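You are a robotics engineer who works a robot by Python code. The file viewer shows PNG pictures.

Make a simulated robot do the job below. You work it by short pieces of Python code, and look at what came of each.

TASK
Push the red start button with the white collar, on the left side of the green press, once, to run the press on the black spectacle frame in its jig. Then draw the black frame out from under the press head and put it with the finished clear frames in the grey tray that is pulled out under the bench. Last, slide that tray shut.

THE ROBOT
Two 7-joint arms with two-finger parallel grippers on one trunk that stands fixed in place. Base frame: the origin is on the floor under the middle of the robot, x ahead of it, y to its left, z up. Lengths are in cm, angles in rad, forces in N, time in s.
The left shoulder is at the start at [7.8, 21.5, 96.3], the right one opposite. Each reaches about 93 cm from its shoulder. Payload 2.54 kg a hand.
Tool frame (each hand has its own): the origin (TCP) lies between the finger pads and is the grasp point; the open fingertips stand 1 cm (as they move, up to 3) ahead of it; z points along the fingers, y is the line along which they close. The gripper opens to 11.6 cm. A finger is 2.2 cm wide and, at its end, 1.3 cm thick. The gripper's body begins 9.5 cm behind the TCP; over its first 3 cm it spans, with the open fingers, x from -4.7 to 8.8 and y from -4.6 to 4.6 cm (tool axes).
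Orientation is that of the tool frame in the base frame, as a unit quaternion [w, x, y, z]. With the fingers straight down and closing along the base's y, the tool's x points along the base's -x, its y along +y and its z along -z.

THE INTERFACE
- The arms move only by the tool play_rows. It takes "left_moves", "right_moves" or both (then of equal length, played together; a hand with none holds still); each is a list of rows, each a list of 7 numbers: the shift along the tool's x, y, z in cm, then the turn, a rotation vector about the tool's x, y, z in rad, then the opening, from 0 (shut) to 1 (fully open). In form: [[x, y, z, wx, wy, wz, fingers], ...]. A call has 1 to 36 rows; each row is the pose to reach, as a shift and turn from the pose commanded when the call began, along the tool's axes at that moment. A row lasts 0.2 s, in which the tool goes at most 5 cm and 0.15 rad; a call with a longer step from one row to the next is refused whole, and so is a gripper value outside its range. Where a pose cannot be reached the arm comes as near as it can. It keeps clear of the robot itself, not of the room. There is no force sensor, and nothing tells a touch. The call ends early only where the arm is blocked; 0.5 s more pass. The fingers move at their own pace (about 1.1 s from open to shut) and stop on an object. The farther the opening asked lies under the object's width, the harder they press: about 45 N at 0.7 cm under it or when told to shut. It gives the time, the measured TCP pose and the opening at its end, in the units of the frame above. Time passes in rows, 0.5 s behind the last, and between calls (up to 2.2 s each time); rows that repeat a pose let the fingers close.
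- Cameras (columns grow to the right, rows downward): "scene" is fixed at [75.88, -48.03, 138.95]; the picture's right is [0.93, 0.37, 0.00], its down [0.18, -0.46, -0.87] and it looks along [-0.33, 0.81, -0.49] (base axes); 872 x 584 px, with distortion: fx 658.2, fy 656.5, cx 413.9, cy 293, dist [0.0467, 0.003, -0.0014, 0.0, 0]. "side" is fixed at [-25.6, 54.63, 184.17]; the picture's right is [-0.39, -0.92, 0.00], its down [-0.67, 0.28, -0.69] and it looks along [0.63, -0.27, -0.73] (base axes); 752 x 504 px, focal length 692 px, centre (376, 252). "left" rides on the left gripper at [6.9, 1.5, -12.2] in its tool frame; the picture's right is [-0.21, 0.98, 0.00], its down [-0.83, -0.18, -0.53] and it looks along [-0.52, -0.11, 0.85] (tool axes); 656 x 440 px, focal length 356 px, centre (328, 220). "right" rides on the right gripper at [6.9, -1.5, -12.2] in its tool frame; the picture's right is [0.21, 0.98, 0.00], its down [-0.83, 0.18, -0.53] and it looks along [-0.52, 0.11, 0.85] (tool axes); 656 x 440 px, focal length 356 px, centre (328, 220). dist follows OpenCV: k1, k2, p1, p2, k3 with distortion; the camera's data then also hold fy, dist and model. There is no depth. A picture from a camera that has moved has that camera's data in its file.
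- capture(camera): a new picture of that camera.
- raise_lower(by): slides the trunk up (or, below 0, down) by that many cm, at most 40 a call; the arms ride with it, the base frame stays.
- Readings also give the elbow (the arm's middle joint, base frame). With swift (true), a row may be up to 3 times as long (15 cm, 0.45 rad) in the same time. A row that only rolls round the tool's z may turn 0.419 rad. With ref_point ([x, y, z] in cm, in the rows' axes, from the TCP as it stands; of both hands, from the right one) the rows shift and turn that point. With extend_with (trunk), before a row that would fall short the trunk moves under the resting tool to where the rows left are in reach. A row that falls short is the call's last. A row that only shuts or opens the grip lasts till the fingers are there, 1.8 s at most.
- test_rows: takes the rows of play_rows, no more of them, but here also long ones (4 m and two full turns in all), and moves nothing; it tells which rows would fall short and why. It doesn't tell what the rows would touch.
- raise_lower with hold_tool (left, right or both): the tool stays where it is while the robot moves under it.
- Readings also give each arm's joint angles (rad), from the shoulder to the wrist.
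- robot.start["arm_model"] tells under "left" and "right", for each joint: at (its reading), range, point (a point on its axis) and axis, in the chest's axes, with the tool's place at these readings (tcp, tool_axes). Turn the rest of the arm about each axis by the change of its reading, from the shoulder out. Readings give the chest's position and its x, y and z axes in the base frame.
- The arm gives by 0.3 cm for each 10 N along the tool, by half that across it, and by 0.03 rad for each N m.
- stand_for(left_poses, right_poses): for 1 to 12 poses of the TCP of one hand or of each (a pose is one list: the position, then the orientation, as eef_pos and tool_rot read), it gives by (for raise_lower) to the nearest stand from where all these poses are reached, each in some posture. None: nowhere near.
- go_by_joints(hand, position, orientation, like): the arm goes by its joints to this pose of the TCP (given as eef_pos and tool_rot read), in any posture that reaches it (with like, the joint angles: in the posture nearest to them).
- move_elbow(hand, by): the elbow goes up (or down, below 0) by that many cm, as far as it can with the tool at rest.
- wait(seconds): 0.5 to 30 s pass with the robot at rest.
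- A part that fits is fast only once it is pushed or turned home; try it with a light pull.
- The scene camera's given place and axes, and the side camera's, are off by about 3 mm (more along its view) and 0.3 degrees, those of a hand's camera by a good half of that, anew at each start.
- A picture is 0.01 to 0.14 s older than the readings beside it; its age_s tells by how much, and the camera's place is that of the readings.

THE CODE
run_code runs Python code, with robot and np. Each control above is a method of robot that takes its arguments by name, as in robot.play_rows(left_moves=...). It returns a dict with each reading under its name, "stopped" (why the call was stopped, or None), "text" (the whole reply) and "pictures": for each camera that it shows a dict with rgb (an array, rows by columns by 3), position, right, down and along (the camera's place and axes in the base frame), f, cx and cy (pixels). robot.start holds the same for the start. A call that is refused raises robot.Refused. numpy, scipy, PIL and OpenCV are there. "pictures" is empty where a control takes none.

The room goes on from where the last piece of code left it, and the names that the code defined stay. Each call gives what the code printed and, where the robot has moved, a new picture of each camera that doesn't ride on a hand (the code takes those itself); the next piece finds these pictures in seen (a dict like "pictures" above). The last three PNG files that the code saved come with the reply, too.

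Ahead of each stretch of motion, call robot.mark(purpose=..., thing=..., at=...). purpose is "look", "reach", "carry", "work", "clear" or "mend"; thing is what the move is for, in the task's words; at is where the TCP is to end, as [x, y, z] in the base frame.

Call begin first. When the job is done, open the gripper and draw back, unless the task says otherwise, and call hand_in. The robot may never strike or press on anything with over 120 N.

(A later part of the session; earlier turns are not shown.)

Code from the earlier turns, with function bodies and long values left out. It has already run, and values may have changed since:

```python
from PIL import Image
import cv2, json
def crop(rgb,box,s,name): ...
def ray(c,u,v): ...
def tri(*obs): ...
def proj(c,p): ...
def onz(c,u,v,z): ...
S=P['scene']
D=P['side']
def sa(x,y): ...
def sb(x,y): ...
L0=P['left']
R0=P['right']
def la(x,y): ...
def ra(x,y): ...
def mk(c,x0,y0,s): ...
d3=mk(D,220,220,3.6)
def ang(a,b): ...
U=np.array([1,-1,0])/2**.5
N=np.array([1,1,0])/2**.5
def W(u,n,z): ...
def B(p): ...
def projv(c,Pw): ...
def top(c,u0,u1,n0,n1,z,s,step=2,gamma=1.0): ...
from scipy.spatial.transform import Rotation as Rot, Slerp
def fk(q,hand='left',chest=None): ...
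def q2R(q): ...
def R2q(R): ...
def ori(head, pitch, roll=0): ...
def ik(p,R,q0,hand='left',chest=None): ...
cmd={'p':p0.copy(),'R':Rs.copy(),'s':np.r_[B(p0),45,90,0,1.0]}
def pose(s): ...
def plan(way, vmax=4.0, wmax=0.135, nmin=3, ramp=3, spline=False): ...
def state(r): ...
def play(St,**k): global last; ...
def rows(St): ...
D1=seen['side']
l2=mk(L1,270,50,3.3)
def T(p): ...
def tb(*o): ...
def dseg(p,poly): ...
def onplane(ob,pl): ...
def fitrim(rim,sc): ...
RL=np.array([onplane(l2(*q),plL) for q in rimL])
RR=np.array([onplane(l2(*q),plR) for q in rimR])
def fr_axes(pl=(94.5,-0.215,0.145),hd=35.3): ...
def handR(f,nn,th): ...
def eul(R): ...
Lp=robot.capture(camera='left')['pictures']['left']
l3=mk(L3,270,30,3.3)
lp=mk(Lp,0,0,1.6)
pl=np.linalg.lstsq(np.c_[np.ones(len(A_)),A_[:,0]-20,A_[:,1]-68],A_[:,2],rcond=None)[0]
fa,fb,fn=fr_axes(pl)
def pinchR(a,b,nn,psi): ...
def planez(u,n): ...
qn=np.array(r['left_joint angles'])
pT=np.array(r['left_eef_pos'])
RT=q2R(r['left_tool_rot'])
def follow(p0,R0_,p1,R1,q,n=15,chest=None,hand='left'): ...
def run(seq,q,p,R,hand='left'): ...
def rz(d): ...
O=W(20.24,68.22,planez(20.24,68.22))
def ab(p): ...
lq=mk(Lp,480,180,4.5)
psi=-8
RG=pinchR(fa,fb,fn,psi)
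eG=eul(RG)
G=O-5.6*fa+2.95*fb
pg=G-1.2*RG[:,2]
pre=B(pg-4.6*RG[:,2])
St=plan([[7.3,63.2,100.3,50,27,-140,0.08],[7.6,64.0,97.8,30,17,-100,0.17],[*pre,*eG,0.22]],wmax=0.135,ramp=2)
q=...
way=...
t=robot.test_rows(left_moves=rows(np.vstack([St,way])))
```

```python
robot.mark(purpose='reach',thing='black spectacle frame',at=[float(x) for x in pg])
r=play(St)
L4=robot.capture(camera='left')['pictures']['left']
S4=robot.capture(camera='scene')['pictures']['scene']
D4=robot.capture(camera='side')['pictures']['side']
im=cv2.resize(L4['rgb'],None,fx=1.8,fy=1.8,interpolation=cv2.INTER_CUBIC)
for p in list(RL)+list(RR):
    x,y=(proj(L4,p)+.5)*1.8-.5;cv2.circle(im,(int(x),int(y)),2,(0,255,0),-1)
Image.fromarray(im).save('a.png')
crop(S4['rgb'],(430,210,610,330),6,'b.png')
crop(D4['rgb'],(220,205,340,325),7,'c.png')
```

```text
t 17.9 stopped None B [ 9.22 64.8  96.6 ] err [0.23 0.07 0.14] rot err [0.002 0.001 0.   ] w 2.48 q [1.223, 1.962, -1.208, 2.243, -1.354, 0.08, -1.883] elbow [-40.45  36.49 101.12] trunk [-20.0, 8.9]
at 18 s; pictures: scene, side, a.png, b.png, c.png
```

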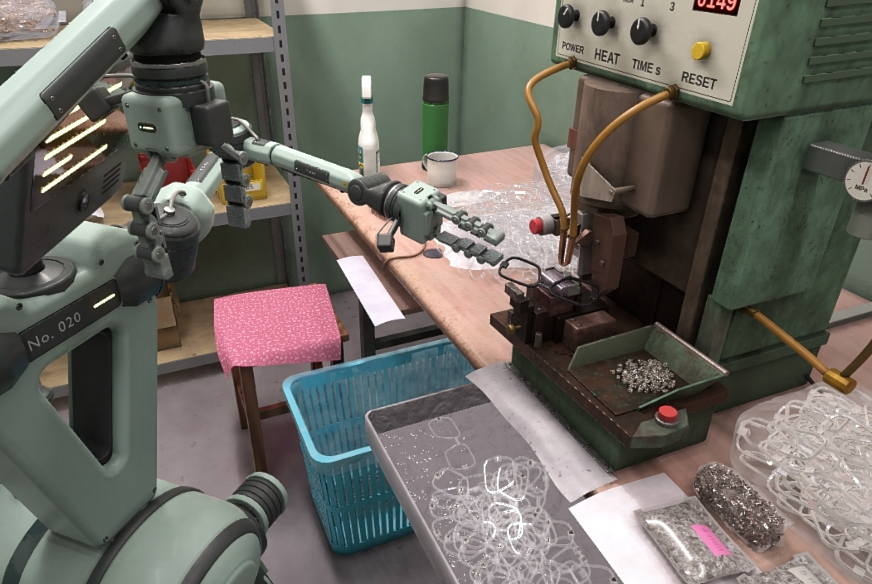

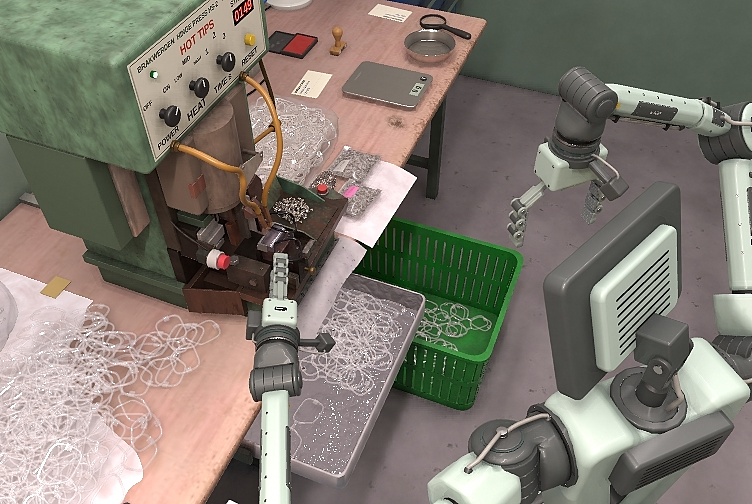

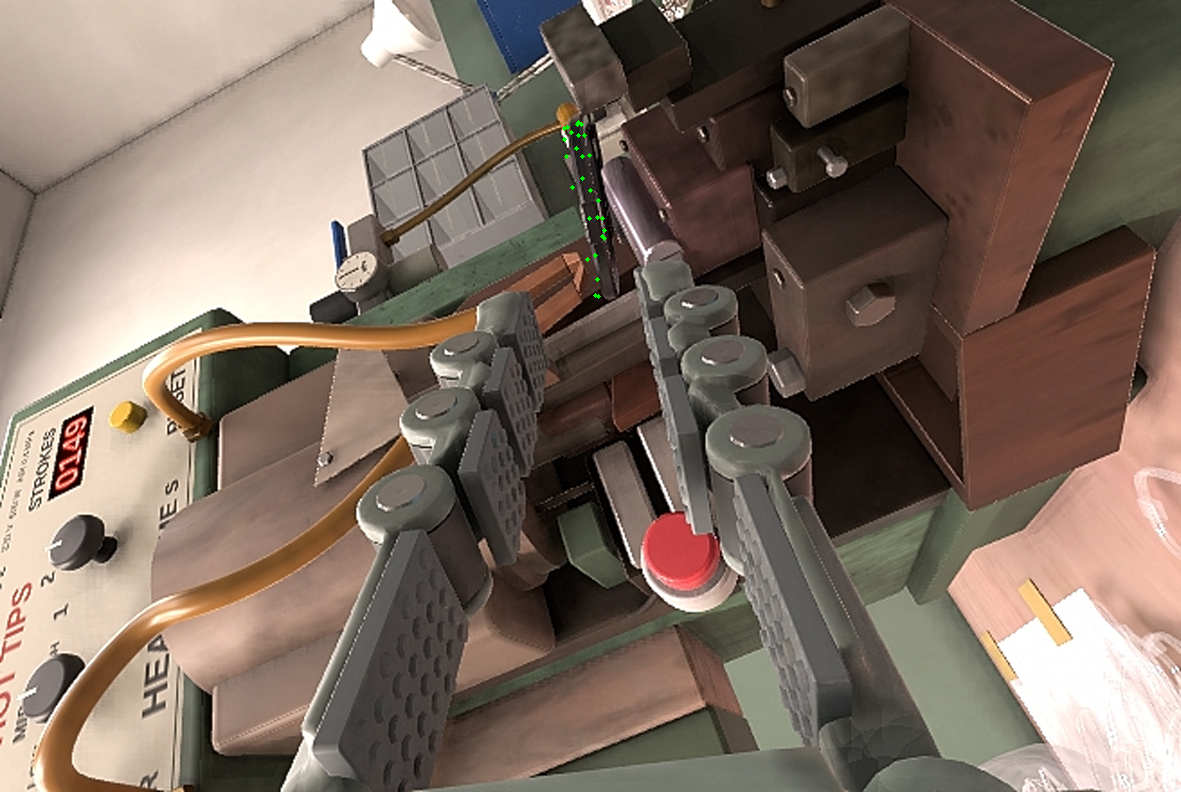

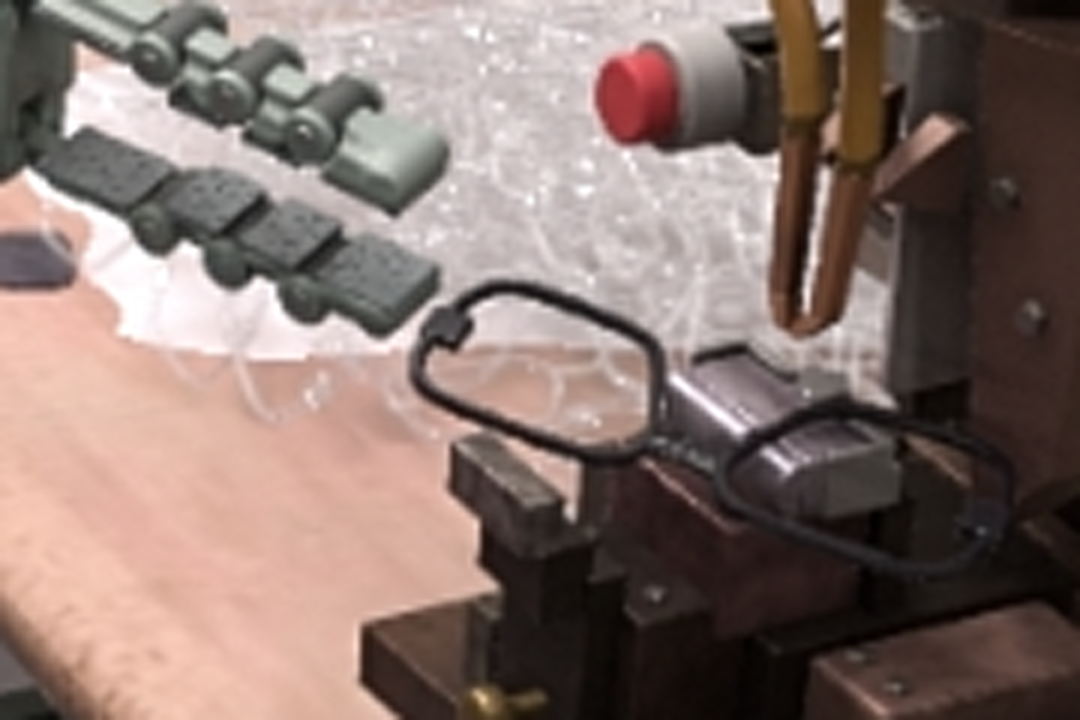

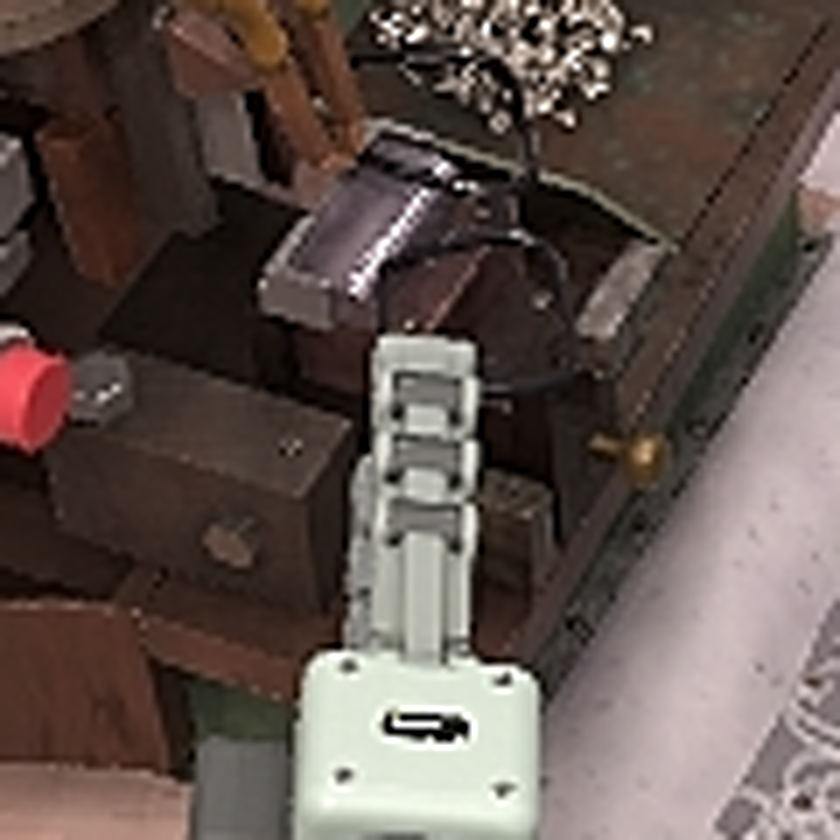

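```python
pT=np.array(r['left_eef_pos']);RT=q2R(r['left_tool_rot'])
x0,y0,s=255,45,5
im=cv2.resize(L4['rgb'][y0:y0+190,x0:x0+150],None,fx=s,fy=s,interpolation=cv2.INTER_CUBIC)
im=(255*(im/255.)**0.7).astype('u1')
for p in list(RL):
    x,y=(proj(L4,p)-[x0,y0]+.5)*s-.5;cv2.circle(im,(int(x),int(y)),2,(0,255,0),-1)
for yy in (-1.24,1.24):
    for zz in (0.3,2.4):
        for xx in (-1.1,1.1):
            x,y=(proj(L4,pT+RT@[xx,yy,zz])-[x0,y0]+.5)*s-.5;cv2.circle(im,(int(x),int(y)),3,(255,0,0),-1)
Image.fromarray(im).save('a.png')
print(np.array([T(p) for p in RL]))
print(np.array([((proj(L4,p)-[x0,y0]+.5)*s-.5).round() for p in RL]))
```

```text
[[-0.21  0.17  4.78]
 [-0.73  0.16  5.87]
 [-0.75  0.15  7.36]
 [-0.52  0.14  8.91]
 [ 0.55  0.14  9.76]
 [ 1.76  0.16 10.41]
 [ 2.73  0.17 10.53]
 [ 3.35  0.18 10.  ]
 [ 3.78  0.2   8.24]
 [ 4.01  0.22  6.69]
 [ 3.93  0.22  5.63]
 [ 3.62  0.22  5.03]
 [ 2.92  0.22  4.64]
 [ 1.01  0.19  4.43]]
[[381. 598.]
 [389. 601.]
 [387. 551.]
 [381. 487.]
 [363. 382.]
 [343. 271.]
 [326. 188.]
 [315. 143.]
 [303. 131.]
 [295. 134.]
 [294. 163.]
 [300. 210.]
 [315. 296.]
 [357. 497.]]
at 18 s; pictures: a.png
```

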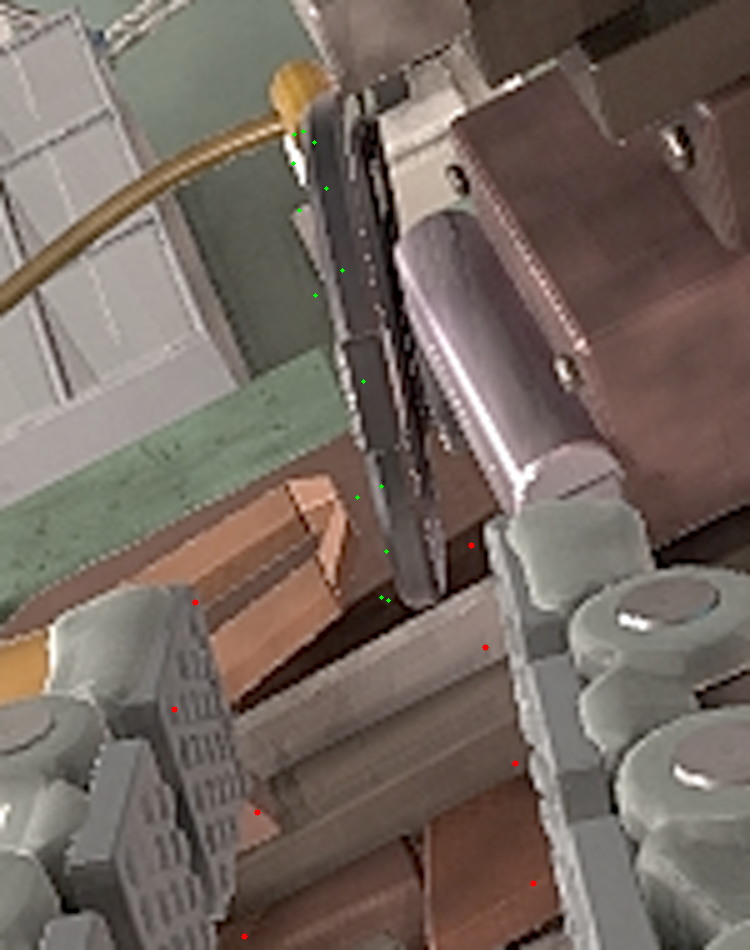

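```python
off=RG@np.array([-0.12,0.33,0])
pg2=pg+off
mid=B(pg2-3.0*RG[:,2])
St=plan([[*mid,*eG,0.22],[*B(pg2),*eG,0.22]],vmax=1.5,ramp=2)
St=np.vstack([St,[[*St[-1][:6],0.0]]])
print(St.round(2))
robot.mark(purpose='reach',thing='black spectacle frame',at=[float(x) for x in pg2])
r=play(St)
L5=robot.capture(camera='left')['pictures']['left']
S5=robot.capture(camera='scene')['pictures']['scene']
D5=robot.capture(camera='side')['pictures']['side']
crop(L5['rgb'],(200,20,480,300),3.4,'a.png')
crop(S5['rgb'],(430,210,610,330),6,'b.png')
crop(D5['rgb'],(220,195,340,315),7,'c.png')
```

```text
[[  9.43  65.05  96.26  27.46   7.59 -77.29   0.22]
 [ 10.37  65.66  95.94  27.46   7.59 -77.29   0.22]
 [ 11.36  66.23  95.73  27.46   7.59 -77.29   0.22]
 [ 12.39  66.74  95.59  27.46   7.59 -77.29   0.22]
 [ 12.92  66.98  95.56  27.46   7.59 -77.29   0.22]
 [ 12.92  66.98  95.56  27.46   7.59 -77.29   0.  ]]
t 20.4 stopped None B [13.07 66.96 95.7 ] err [ 0.15 -0.02  0.14] rot err [ 0.003  0.003 -0.002] w 0.44 q [0.522, 1.969, -0.679, 2.168, -1.162, -0.162, -1.969] elbow [-36.3   40.61 107.87] trunk [-20.0, 8.9]
at 20 s; pictures: scene, side, a.png, b.png, c.png
```

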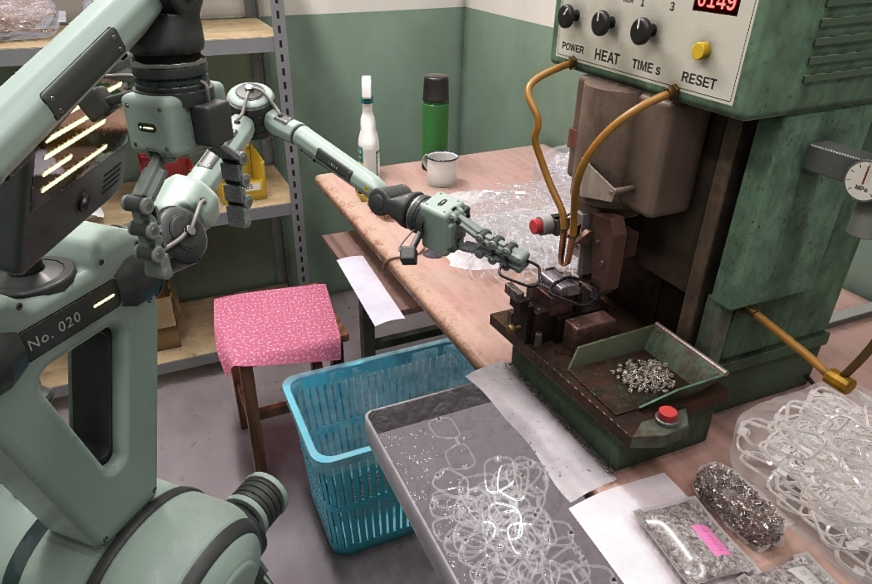

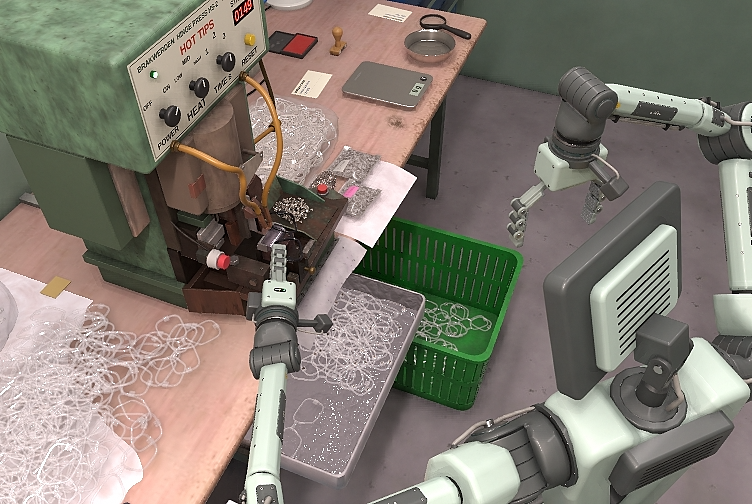

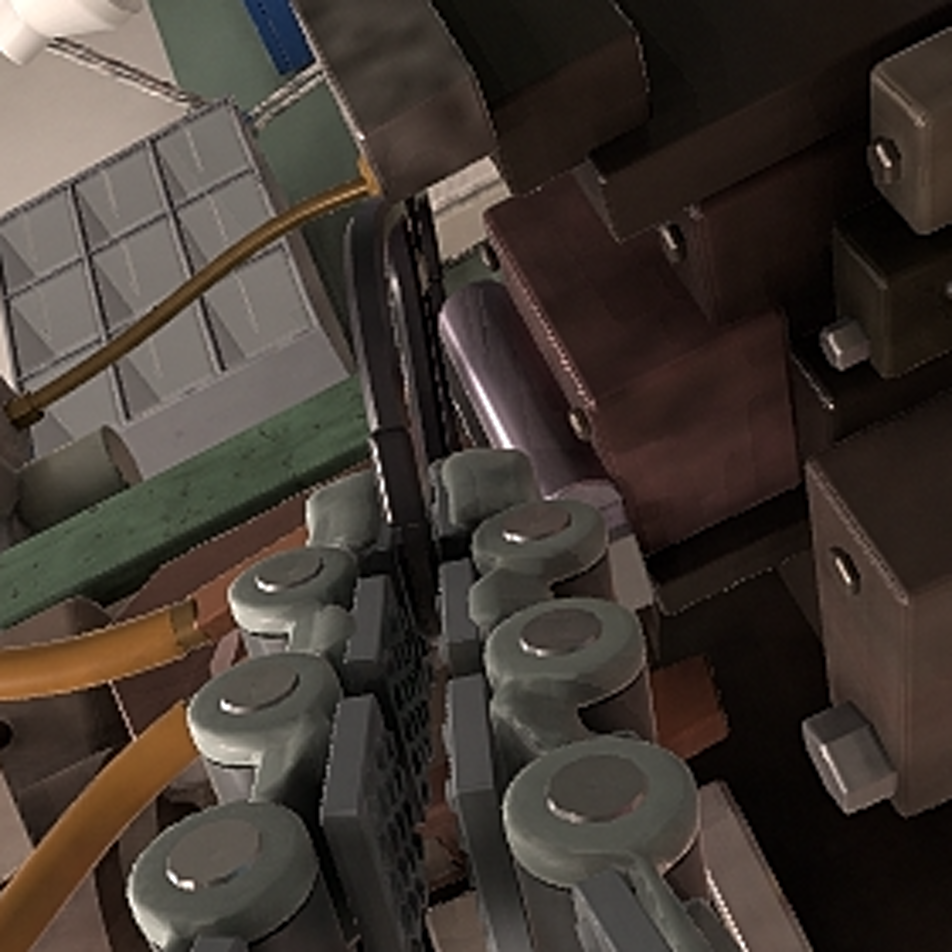

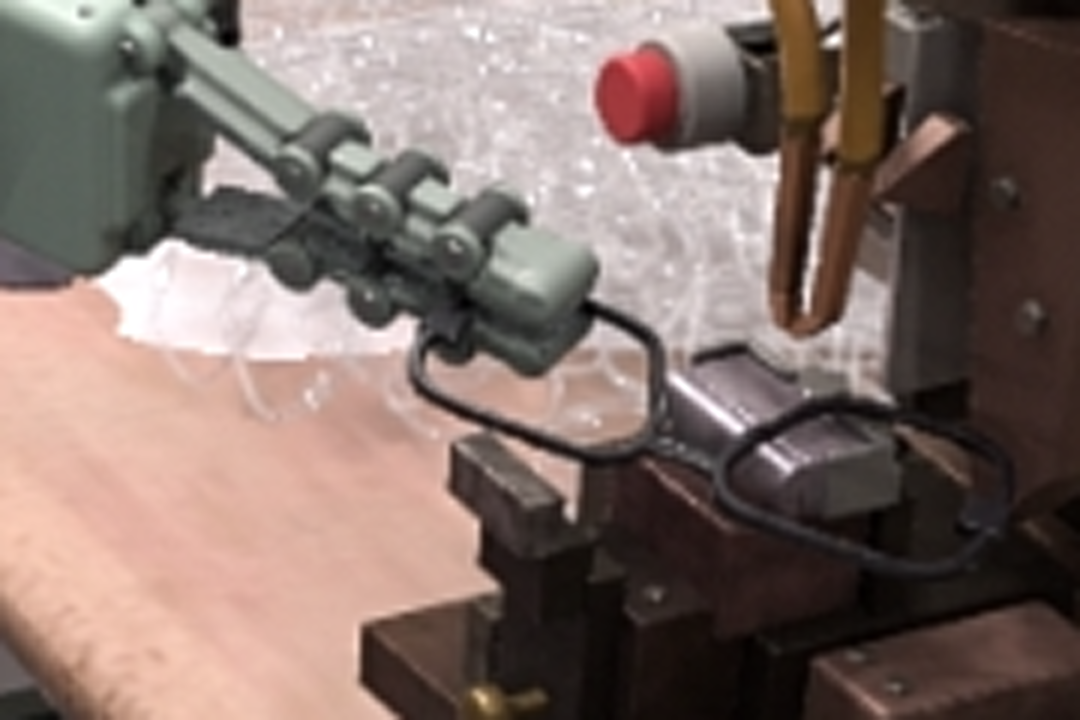

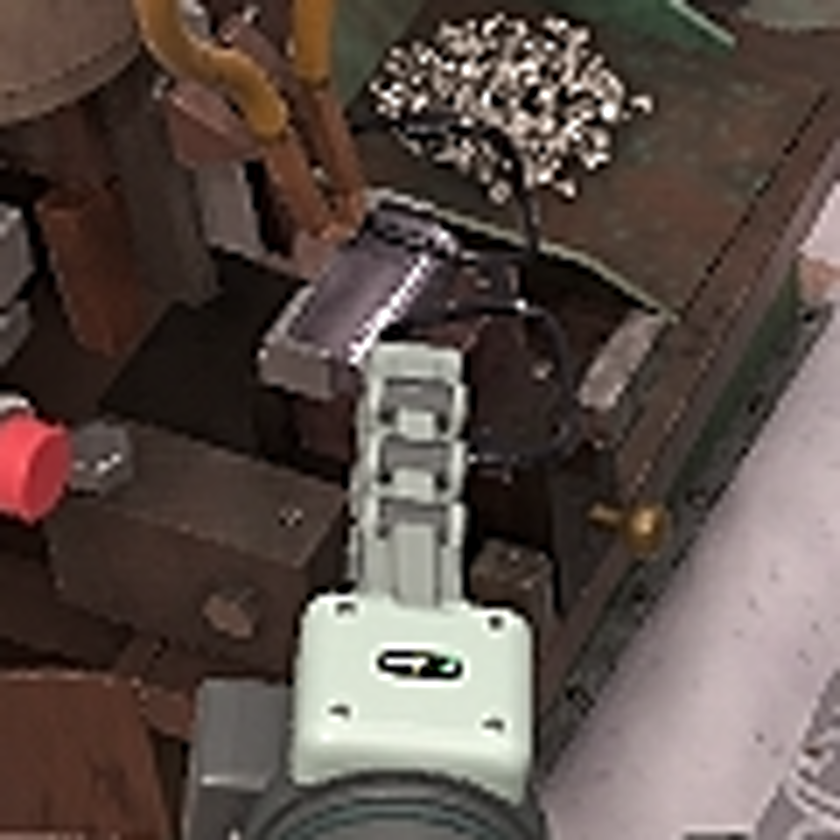

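```python
print('left paper corner',tb((S,377,325),la(811,91)),tb((S,403,318),la(858,130)))
print('bench paper L corner',tb((S,466,376),d3(330,470),la(663,368)))
print('bench paper R corner',tb((S,570,503),d3(527,107),la(524,516)))
print('blue basket corner',tb((S,285,383),la(637,5)))
print('stool',B(onz(S,222,345,46)),B(onz(S,340,332,46)),B(onz(S,325,285,46)))
ims=[]
for z in (54.3,56.5):
    ims.append(np.hstack([top(c,8,42,48,72,z,14,step=4) for c in (S,D1,L0)]))
Image.fromarray(np.vstack(ims)).save('a.png')
ims=[]
for z in (54.3,):
    ims.append(np.hstack([top(c,-8,28,46,72,z,14,step=4) for c in (S,D)]))
    ims.append(np.hstack([top(c,-8,28,46,72,z,14,step=4) for c in (L0,R0)]))
Image.fromarray(np.vstack(ims)).save('b.png')
```

```text
left paper corner (array([-18.56,  56.65,  68.06]), [0.21, 0.21]) (array([-18.53,  62.61,  68.52]), [0.14, 0.14])
bench paper L corner (array([11.03, 61.49, 74.23]), [0.09, 0.15, 0.15])
bench paper R corner (array([39.93, 61.72, 74.01]), [0.08, 0.41, 0.38])
blue basket corner (array([-15.63,  37.86,  61.74]), [1.08, 1.08])
stool [-58.17  29.44  46.  ] [-52.33  58.44  46.  ] [-78.43  62.08  46.  ]
at 20 s; pictures: a.png, b.png
```

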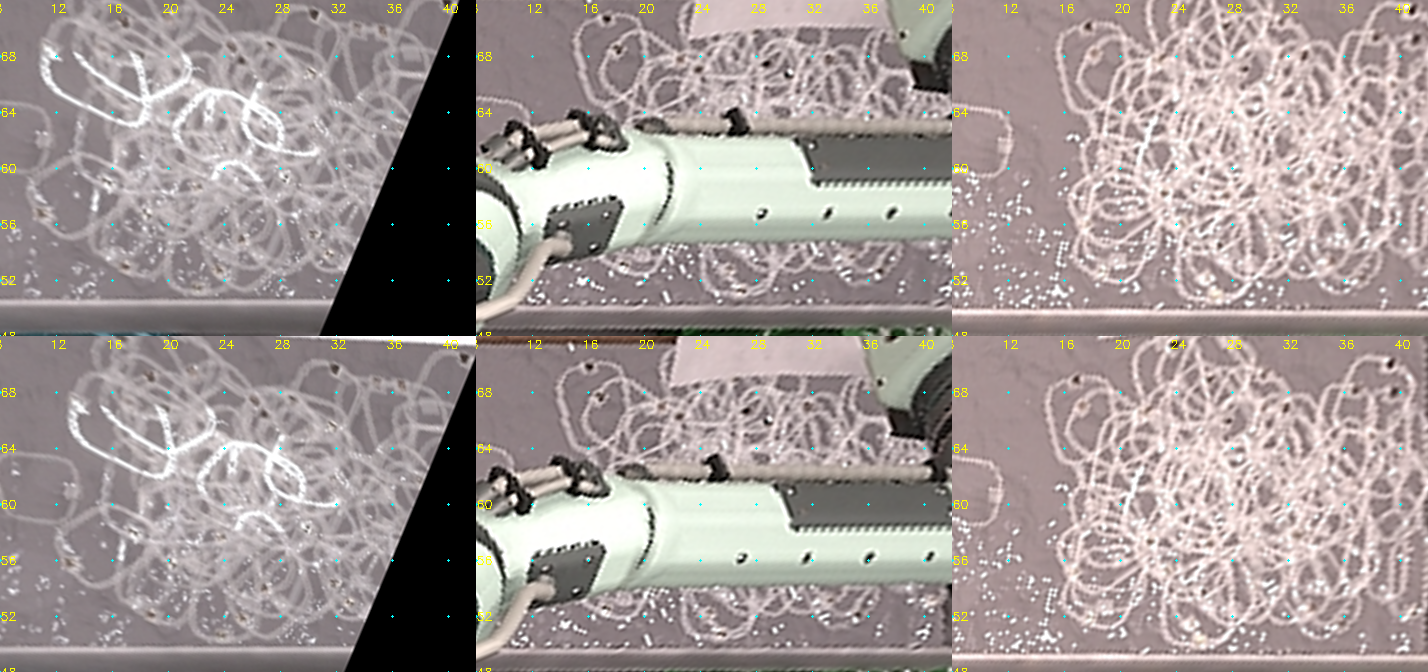

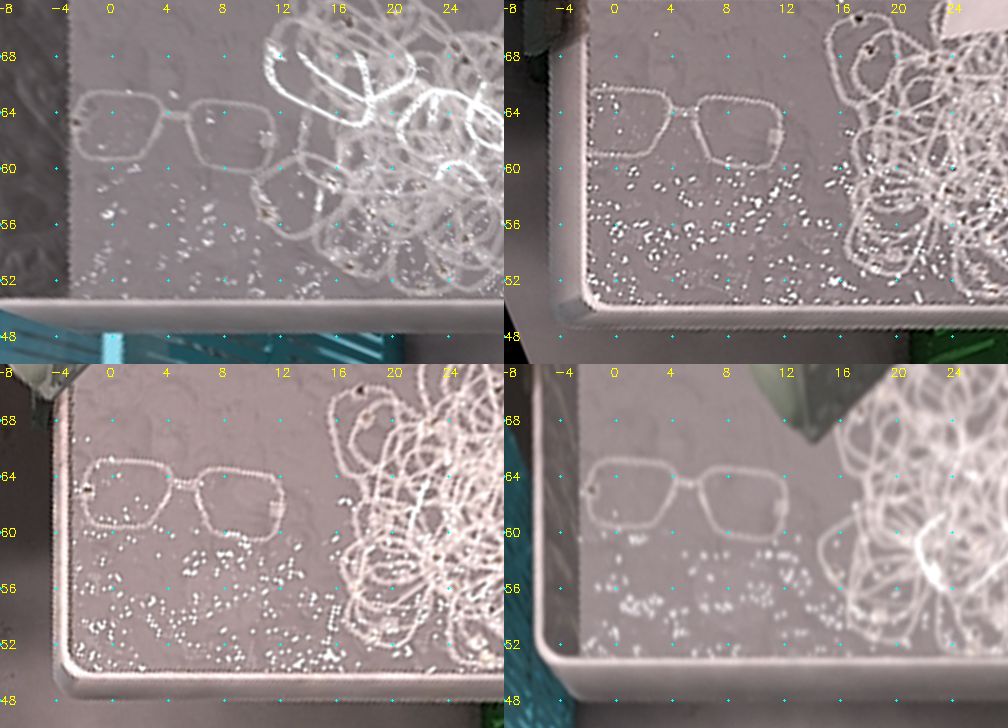

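```python
print('basket FR corner',tb((S,315,459),la(637,5)))
print('basket BR',tb(la(858,188),(S,420,437)))
pT=np.array(r['left_eef_pos']);RT=q2R(r['left_tool_rot']);qn=np.array(r['left_joint angles'])
FT=np.array([T(p) for p in list(RL)+list(RR)]);FT[:,1]=0
def dens(P_):
    return np.vstack([a+(b-a)*t for a,b in zip(P_,np.roll(P_,-1,0)) for t in (0,.33,.66)])
FT=np.vstack([dens(FT[:14]),dens(FT[14:])]);print(FT.min(0),FT.max(0))
def boxpts(x,y,z,st=1.0):
    g=[np.linspace(a,b,max(2,int((b-a)/st)+1)) for a,b in (x,y,z)]
    return np.array(np.meshgrid(*g)).reshape(3,-1).T
def handpts(w):
    h=w/2;P_=[]
    for sg in (1,-1):
        for z0,z1,t,xw in ((0.8,2.5,1.3,1.1),(-5,0.8,2.3,1.45)):
            b=boxpts((-xw,xw),(h,h+t),(z0,z1),.7);b[:,1]*=sg;P_.append(b)
        for z in np.linspace(-5,-9.5,6):
            f=(-5-z)/4.5;P_.append(boxpts((-1.1,1.1),(0,(h+2.3)*(1-f)+4.3*f),(z,z))*[1,sg,1])
    P_.append(boxpts((-4.7,4.7),(-4.6,4.6),(-17,-9.5)))
    P_.append(boxpts((4.7,10),(-1.5,4.5),(-14.5,-10.5)))
    P_.append(boxpts((-5.3,5.3),(-5.3,5.3),(-28,-17),1.5))
    return np.vstack(P_)
OB={'stop':((17.3,20.8),(63.7,64.7),(85,94.3)),'anvil':((15.8,22.3),(69.8,73.3),(85,94.35)),'tips':((18.2,20),(71.3,73),(96.1,101)),
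    'plate':((11,42),(63,90),(74,88)),'button':((6,9.4),(73.8,80),(95.7,99)),'paper':((11,40),(61.4,66),(73.5,75)),'bench':((-100,150),(64.2,130),(70,74.7)),
    'board':((-65,-18.4),(56.5,100),(64,68.6)),'trayL':((-4.7,-3.3),(48.3,80),(53,59.1)),'trayF':((-4.7,44.8),(48.3,49.8),(53,59.1)),'floor':((-4,44),(49,80),(53,54.2)),'pile':((14.5,42),(50,72),(54,59))}
def clear(St,frame=True,names=None,w=None):
    res={}
    for i,s in enumerate(St):
        p,R=pose(s)
        for nm,P_ in (('hand',handpts(s[6]*11.6+0.4 if w is None else w)),)+((('frame',FT),) if frame else ()):
            Q=P_@R.T+p;Q=np.c_[Q@U,Q@N,Q[:,2]]
            for k,bx in OB.items():
                lo,hi=np.array(bx).T
                d=np.linalg.norm(np.maximum(0,np.maximum(lo-Q,Q-hi)),axis=1).min()
                if d<res.get((nm,k),(4,))[0]: res[(nm,k)]=(round(float(d),2),i)
    return res
St1=plan([[12.9,66.7,96.4,27.3,7.2,-81,0],[12.3,63.5,96.8,23,7,-83,0]],vmax=1.2,ramp=2)
way=[[12.9,66.75,96.35,27.3,7.2,-81,0],[12.2,63.2,96.8,22,7,-83,0],[7,56,95,7,10,-86,0],[4,54.5,80,6,20,-90,0],[2.3,55.3,64.5,20,28,-90,0]]
def plan2(way,speeds,**k):
    # path as in plan(), with a speed limit (cm per row) at each waypoint
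    F=plan(way,vmax=0.1,wmax=0.0035,ramp=1)
    F=np.vstack([cmd['s'],F]);ps=[pose(s) for s in F]
    dl=np.array([np.linalg.norm(a[0]-b[0]) for a,b in zip(ps[:-1],ps[1:])])
    da=np.array([Rot.from_matrix(a[1].T@b[1]).magnitude() for a,b in zip(ps[:-1],ps[1:])])
    idx=[0]+[int(np.argmin(np.abs((F-np.array(w))*[1,1,1,.1,.1,.1,1]).sum(1))) for w in way]
    v=np.interp(np.arange(len(dl))+.5,idx,speeds)
    t=np.r_[0,np.cumsum(np.maximum(dl/v,da/np.minimum(0.135,v*0.06)))]
    n=int(np.ceil(t[-1]));tt=np.linspace(0,t[-1],n+1)[1:]
    return np.array([np.interp(tt,t,F[:,j]) for j in range(7)]).T
St=plan2(way,[0.35,0.7,2.0,3.5,4.2,1.2]);print(len(St));print(St.round(1))
print(clear(St[3:]))
for s in St[:9]:
    print(clear([s]))
t=robot.test_rows(left_moves=rows(St));print(t['text'])
```

```text
basket FR corner (array([-17.36,  41.92,  38.85]), [0.44, 0.44])
basket BR (array([-14.41,  71.42,  45.74]), [9.12, 9.12])
[-2.1   0.   -0.06] [ 4.08  0.   13.76]
20
[[ 12.9  67.   95.8  27.4   7.4 -78.6   0. ]
 [ 12.9  66.8  96.2  27.4   7.3 -80.5   0. ]
 [ 12.8  66.2  96.5  26.6   7.1 -81.8   0. ]
 [ 12.6  65.1  96.7  25.1   7.1 -82.3   0. ]
 [ 12.3  63.7  96.8  22.8   7.  -82.8   0. ]
 [ 11.6  61.9  96.7  19.5   7.1 -83.6   0. ]
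 [ 10.4  59.9  96.5  15.3   7.6 -84.3   0. ]
 [  8.8  57.8  96.   10.7   8.5 -85.    0. ]
 [  6.8  55.9  94.7   6.9  10.3 -86.2   0. ]
 [  5.7  55.2  91.6   6.4  12.9 -87.7   0. ]
 [  5.1  54.8  88.1   6.2  15.2 -88.8   0. ]
 [  4.6  54.6  84.4   6.1  17.4 -89.6   0. ]
 [  4.1  54.5  80.5   6.   19.7 -90.    0. ]
 [  3.6  54.5  76.8   6.8  21.8 -90.    0. ]
 [  3.2  54.6  73.8   8.9  23.5 -90.    0. ]
 [  2.9  54.7  71.2  11.5  24.8 -90.    0. ]
 [  2.7  54.8  69.   14.   25.9 -90.    0. ]
 [  2.5  55.   67.2  16.3  26.8 -90.    0. ]
 [  2.4  55.2  65.7  18.3  27.4 -90.    0. ]
 [  2.3  55.3  64.5  20.   28.  -90.    0. ]]
{('hand', 'stop'): (2.35, 0), ('hand', 'anvil'): (3.06, 0), ('frame', 'stop'): (0.9, 3), ('frame', 'anvil'): (1.18, 0), ('frame', 'tips'): (1.03, 0), ('frame', 'paper'): (3.65, 10), ('hand', 'board'): (2.72, 15), ('frame', 'pile'): (0.4, 16), ('frame', 'floor'): (3.84, 16)}
{('hand', 'stop'): (3.12, 0), ('hand', 'anvil'): (1.56, 0), ('frame', 'stop'): (0.45, 0), ('frame', 'anvil'): (0.28, 0), ('frame', 'tips'): (1.22, 0)}
{('hand', 'stop'): (3.14, 0), ('hand', 'anvil'): (1.64, 0), ('frame', 'stop'): (0.9, 0), ('frame', 'anvil'): (0.73, 0), ('frame', 'tips'): (0.86, 0)}
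{('hand', 'stop'): (2.7, 0), ('hand', 'anvil'): (2.13, 0), ('frame', 'stop'): (1.18, 0), ('frame', 'anvil'): (1.04, 0), ('frame', 'tips'): (0.6, 0)}
{('hand', 'stop'): (2.35, 0), ('hand', 'anvil'): (3.06, 0), ('frame', 'stop'): (1.25, 0), ('frame', 'anvil'): (1.18, 0), ('frame', 'tips'): (1.03, 0)}
{('hand', 'stop'): (2.58, 0), ('frame', 'stop'): (1.14, 0), ('frame', 'anvil'): (1.26, 0), ('frame', 'tips'): (2.2, 0)}
{('hand', 'stop'): (3.71, 0), ('frame', 'stop'): (1.34, 0), ('frame', 'anvil'): (2.26, 0)}
{('frame', 'stop'): (0.9, 0)}
{('frame', 'stop'): (1.61, 0)}
{}
every row is in reach
at 20 s; pictures: scene, side
```

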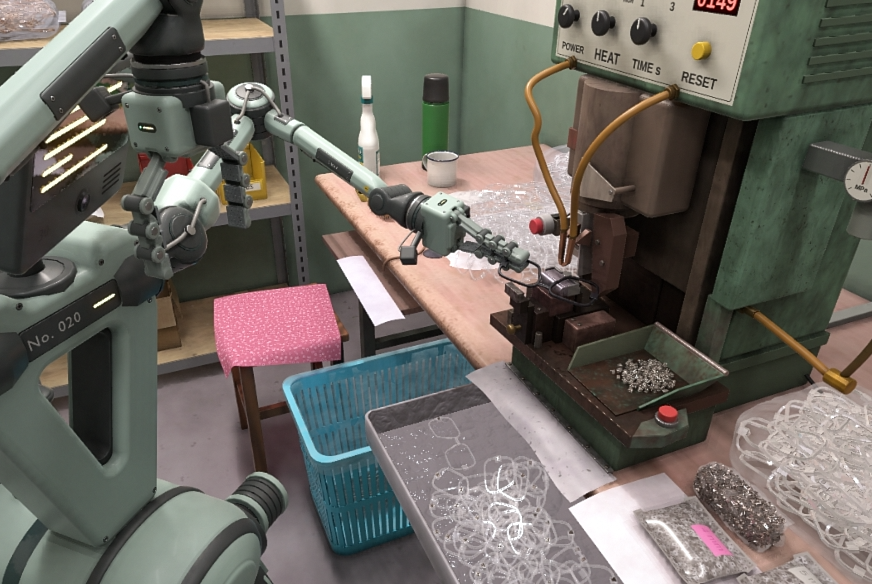

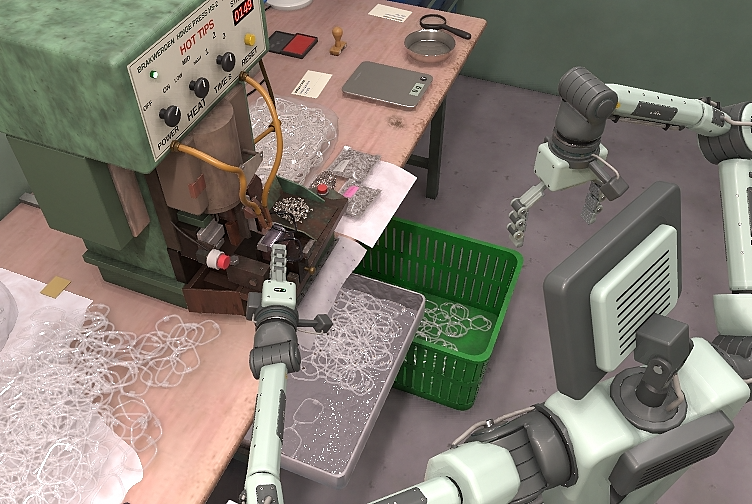

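```python
way=[[12.95,66.75,96.25,26.2,7.3,-81,0],[12.2,63.2,96.9,21.5,6.5,-83,0],[6.8,55.8,95.6,7,9,-86,0],[3.6,54.6,80,6,20,-90,0],[1.8,55.8,65.5,21,29,-90,0]]
St=plan2(way,[0.35,0.65,2.0,3.5,4.2,1.0]);print(len(St))
print(clear(St[1:]))
t=robot.test_rows(left_moves=rows(St));print(t['text'])
assert 'every row' in t['text']
robot.mark(purpose='carry',thing='black spectacle frame, into the grey tray',at=[float(x) for x in W(1.8,55.8,61.3)])
r=play(St)
L6=robot.capture(camera='left')['pictures']['left']
S6=robot.capture(camera='scene')['pictures']['scene']
D6=robot.capture(camera='side')['pictures']['side']
crop(L6['rgb'],(0,0,656,440),1.8,'a.png')
crop(S6['rgb'],(300,300,560,520),4,'b.png')
crop(D6['rgb'],(220,310,420,504),5,'c.png')
```

```text
20
{('hand', 'stop'): (2.32, 2), ('hand', 'anvil'): (1.57, 0), ('frame', 'stop'): (0.75, 0), ('frame', 'anvil'): (0.59, 0), ('frame', 'tips'): (0.77, 1), ('frame', 'paper'): (3.42, 12), ('hand', 'board'): (2.89, 18), ('frame', 'pile'): (1.05, 18)}
every row is in reach
t 24.9 stopped None B [ 1.98 55.97 65.51] err [0.18 0.17 0.01] rot err [ 0.001 -0.002  0.004] w 0.44 q [1.74, 2.082, -2.351, 2.208, -0.97, 0.148, -2.721] elbow [-42.72  31.94  92.27] trunk [-20.0, 8.9]
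at 25 s; pictures: scene, side, a.png, b.png, c.png
```

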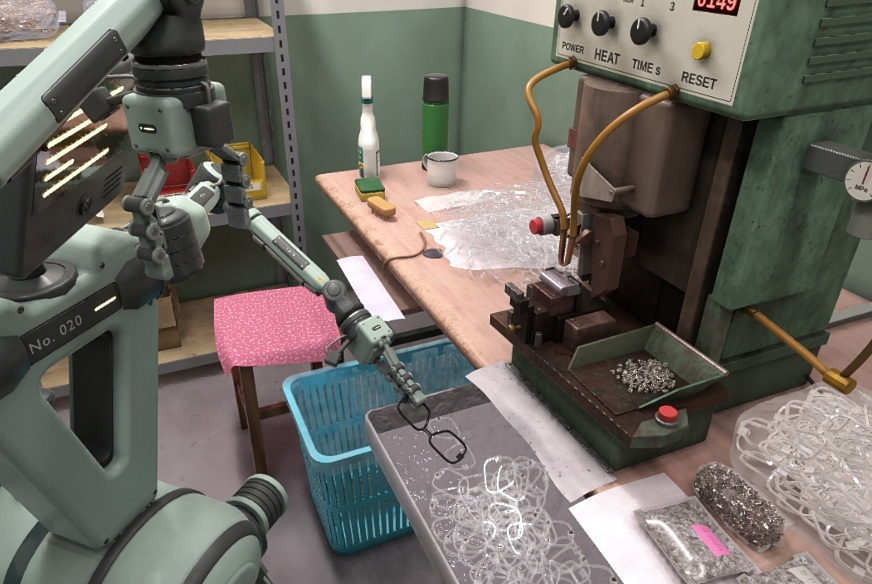

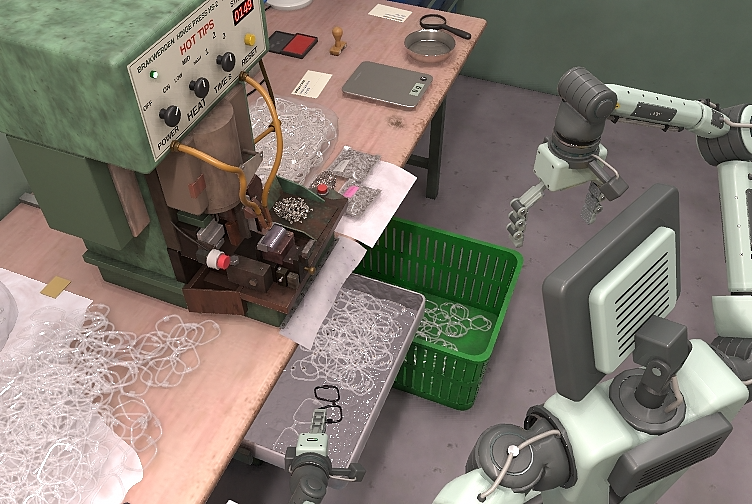

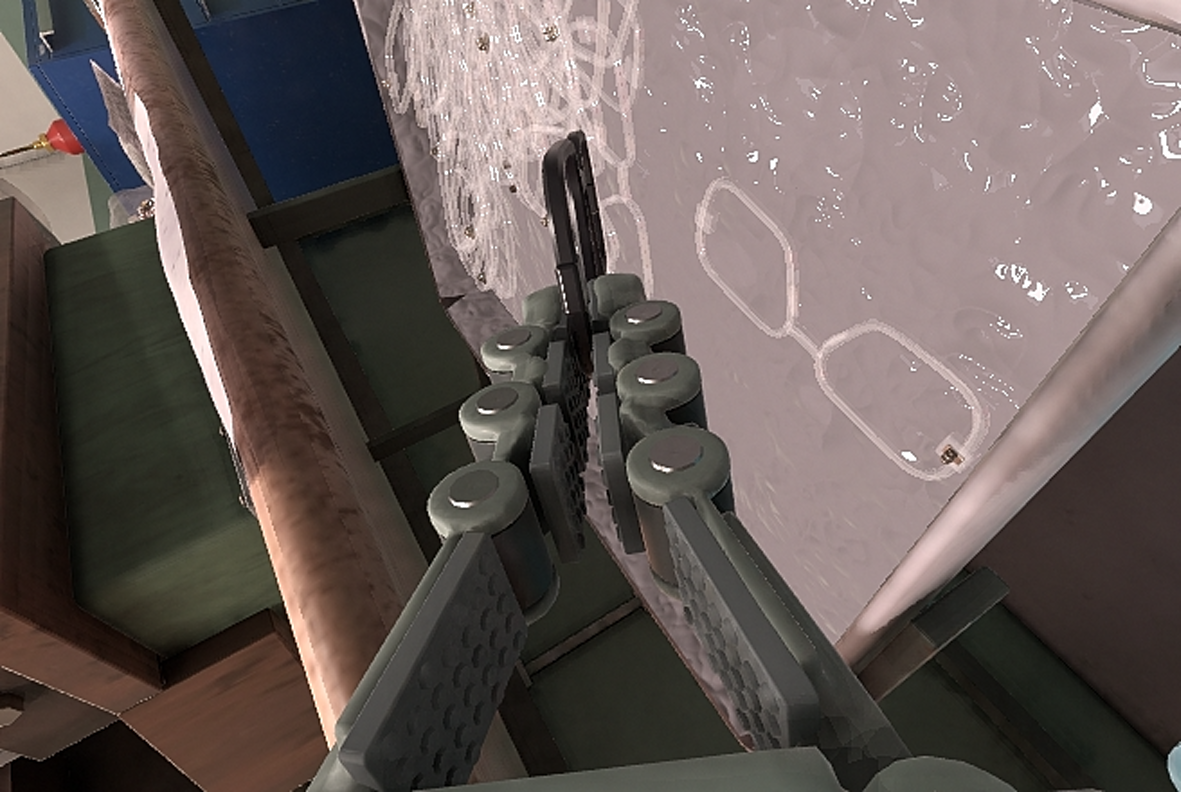

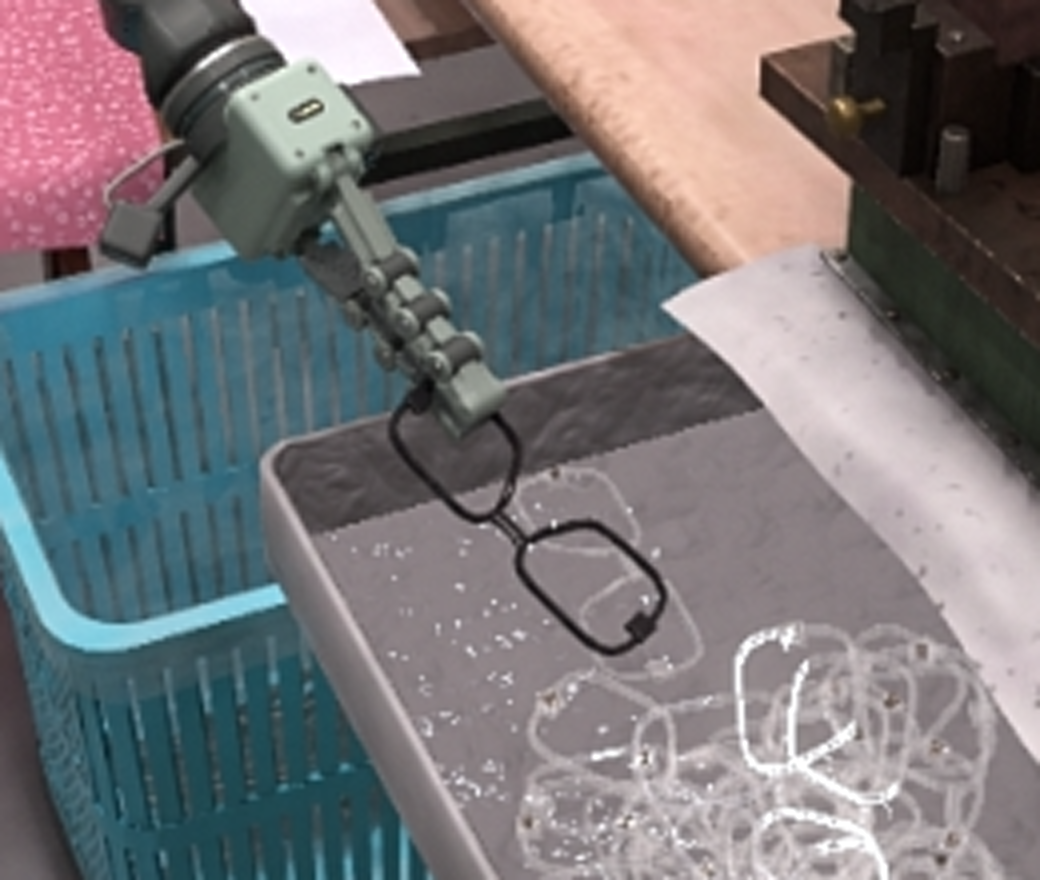

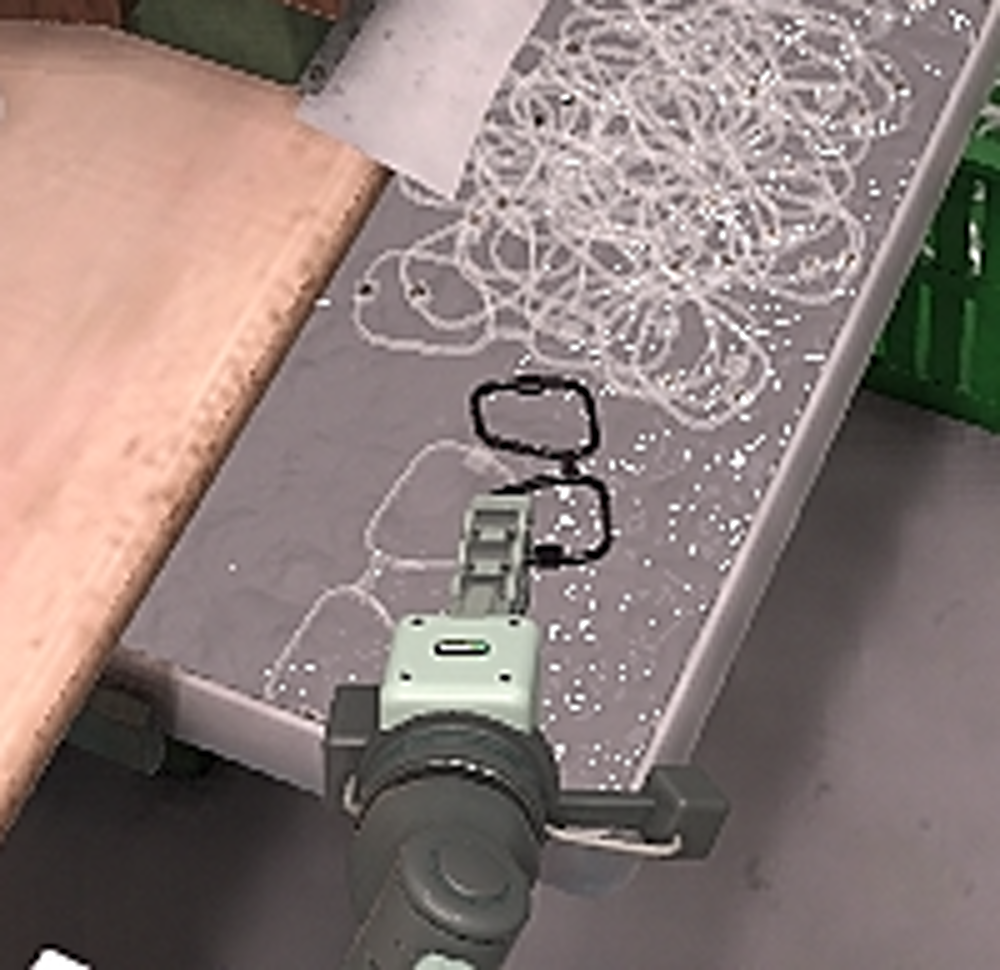

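```python
pT=np.array(r['left_eef_pos']);RT=q2R(r['left_tool_rot']);qn=np.array(r['left_joint angles'])
l6=mk(L6,0,0,1.8);s6=mk(S6,300,300,4);d6=mk(D6,220,310,5)
print('single hinge',tb(l6(949,455),s6(556,473)))
print('single lug',tb(l6(706,218),s6(658,665),d6(478,461)))
p,e=tri(s6(642,627),d6(531,383));print('far lug',B(p),T(p),e)
print('rail front',tb(l6(987,566),d6(165,712)),tb(l6(1009,592),d6(163,768)))
print('tray back right rim',B(onz(*l6(440,298),59)),'back rim',B(onz(*l6(590,522),59)),B(onz(*l6(745,745),59)))
print('left rim',B(onz(*l6(1175,215),59)),B(onz(*l6(840,645),59)))
print('pile hinge',tb(s6(547,700),l6(550,33)),tb(s6(645,758),l6(484,42)))
print('floor edge',B(onz(*s6(315,535),54.1)),B(onz(*s6(762,408),54.1)), 'rim',B(onz(*s6(300,438),59)),B(onz(*s6(690,332),59)))
# right rail
for z in (57,58,59,60):
    print(z,B(onz(*l6(405,165),z)),B(onz(*l6(410,200),z)))
crop(L6['rgb'],(420,270,620,420),5,'a.png')
crop(L6['rgb'],(110,60,330,400),3,'b.png')
```

```text
single hinge (array([-1.94, 62.96, 54.75]), [0.18, 0.18])
single lug (array([11.26, 61.92, 54.48]), [0.32, 0.1, 0.26])
far lug [13.   60.16 59.08] [ 0.06 -0.08 13.42] [0.09, 0.09]
rail front (array([-4.  , 69.33, 52.44]), [0.74, 0.74]) (array([-5.69, 68.33, 52.93]), [0.06, 0.06])
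tray back right rim [44.68 89.   59.  ] back rim [15.17 90.   59.  ] [-3.21 89.41 59.  ]
left rim [-3.66 50.94 59.  ] [-3.8 69.3 59. ]
pile hinge (array([15.35, 54.48, 59.12]), [0.03, 0.03]) (array([20.34, 56.38, 59.7 ]), [0.15, 0.15])
floor edge [-3.24 51.05 54.1 ] [-3.29 75.19 54.1 ] rim [-4.58 50.94 59.  ] [-4.67 71.58 59.  ]
57 [52.44 78.6  57.  ] [54.69 83.76 57.  ]
58 [47.97 76.06 58.  ] [50.05 80.82 58.  ]
59 [43.51 73.5  59.  ] [45.41 77.88 59.  ]
60 [39.05 70.95 60.  ] [40.78 74.93 60.  ]
at 25 s; pictures: a.png, b.png
```

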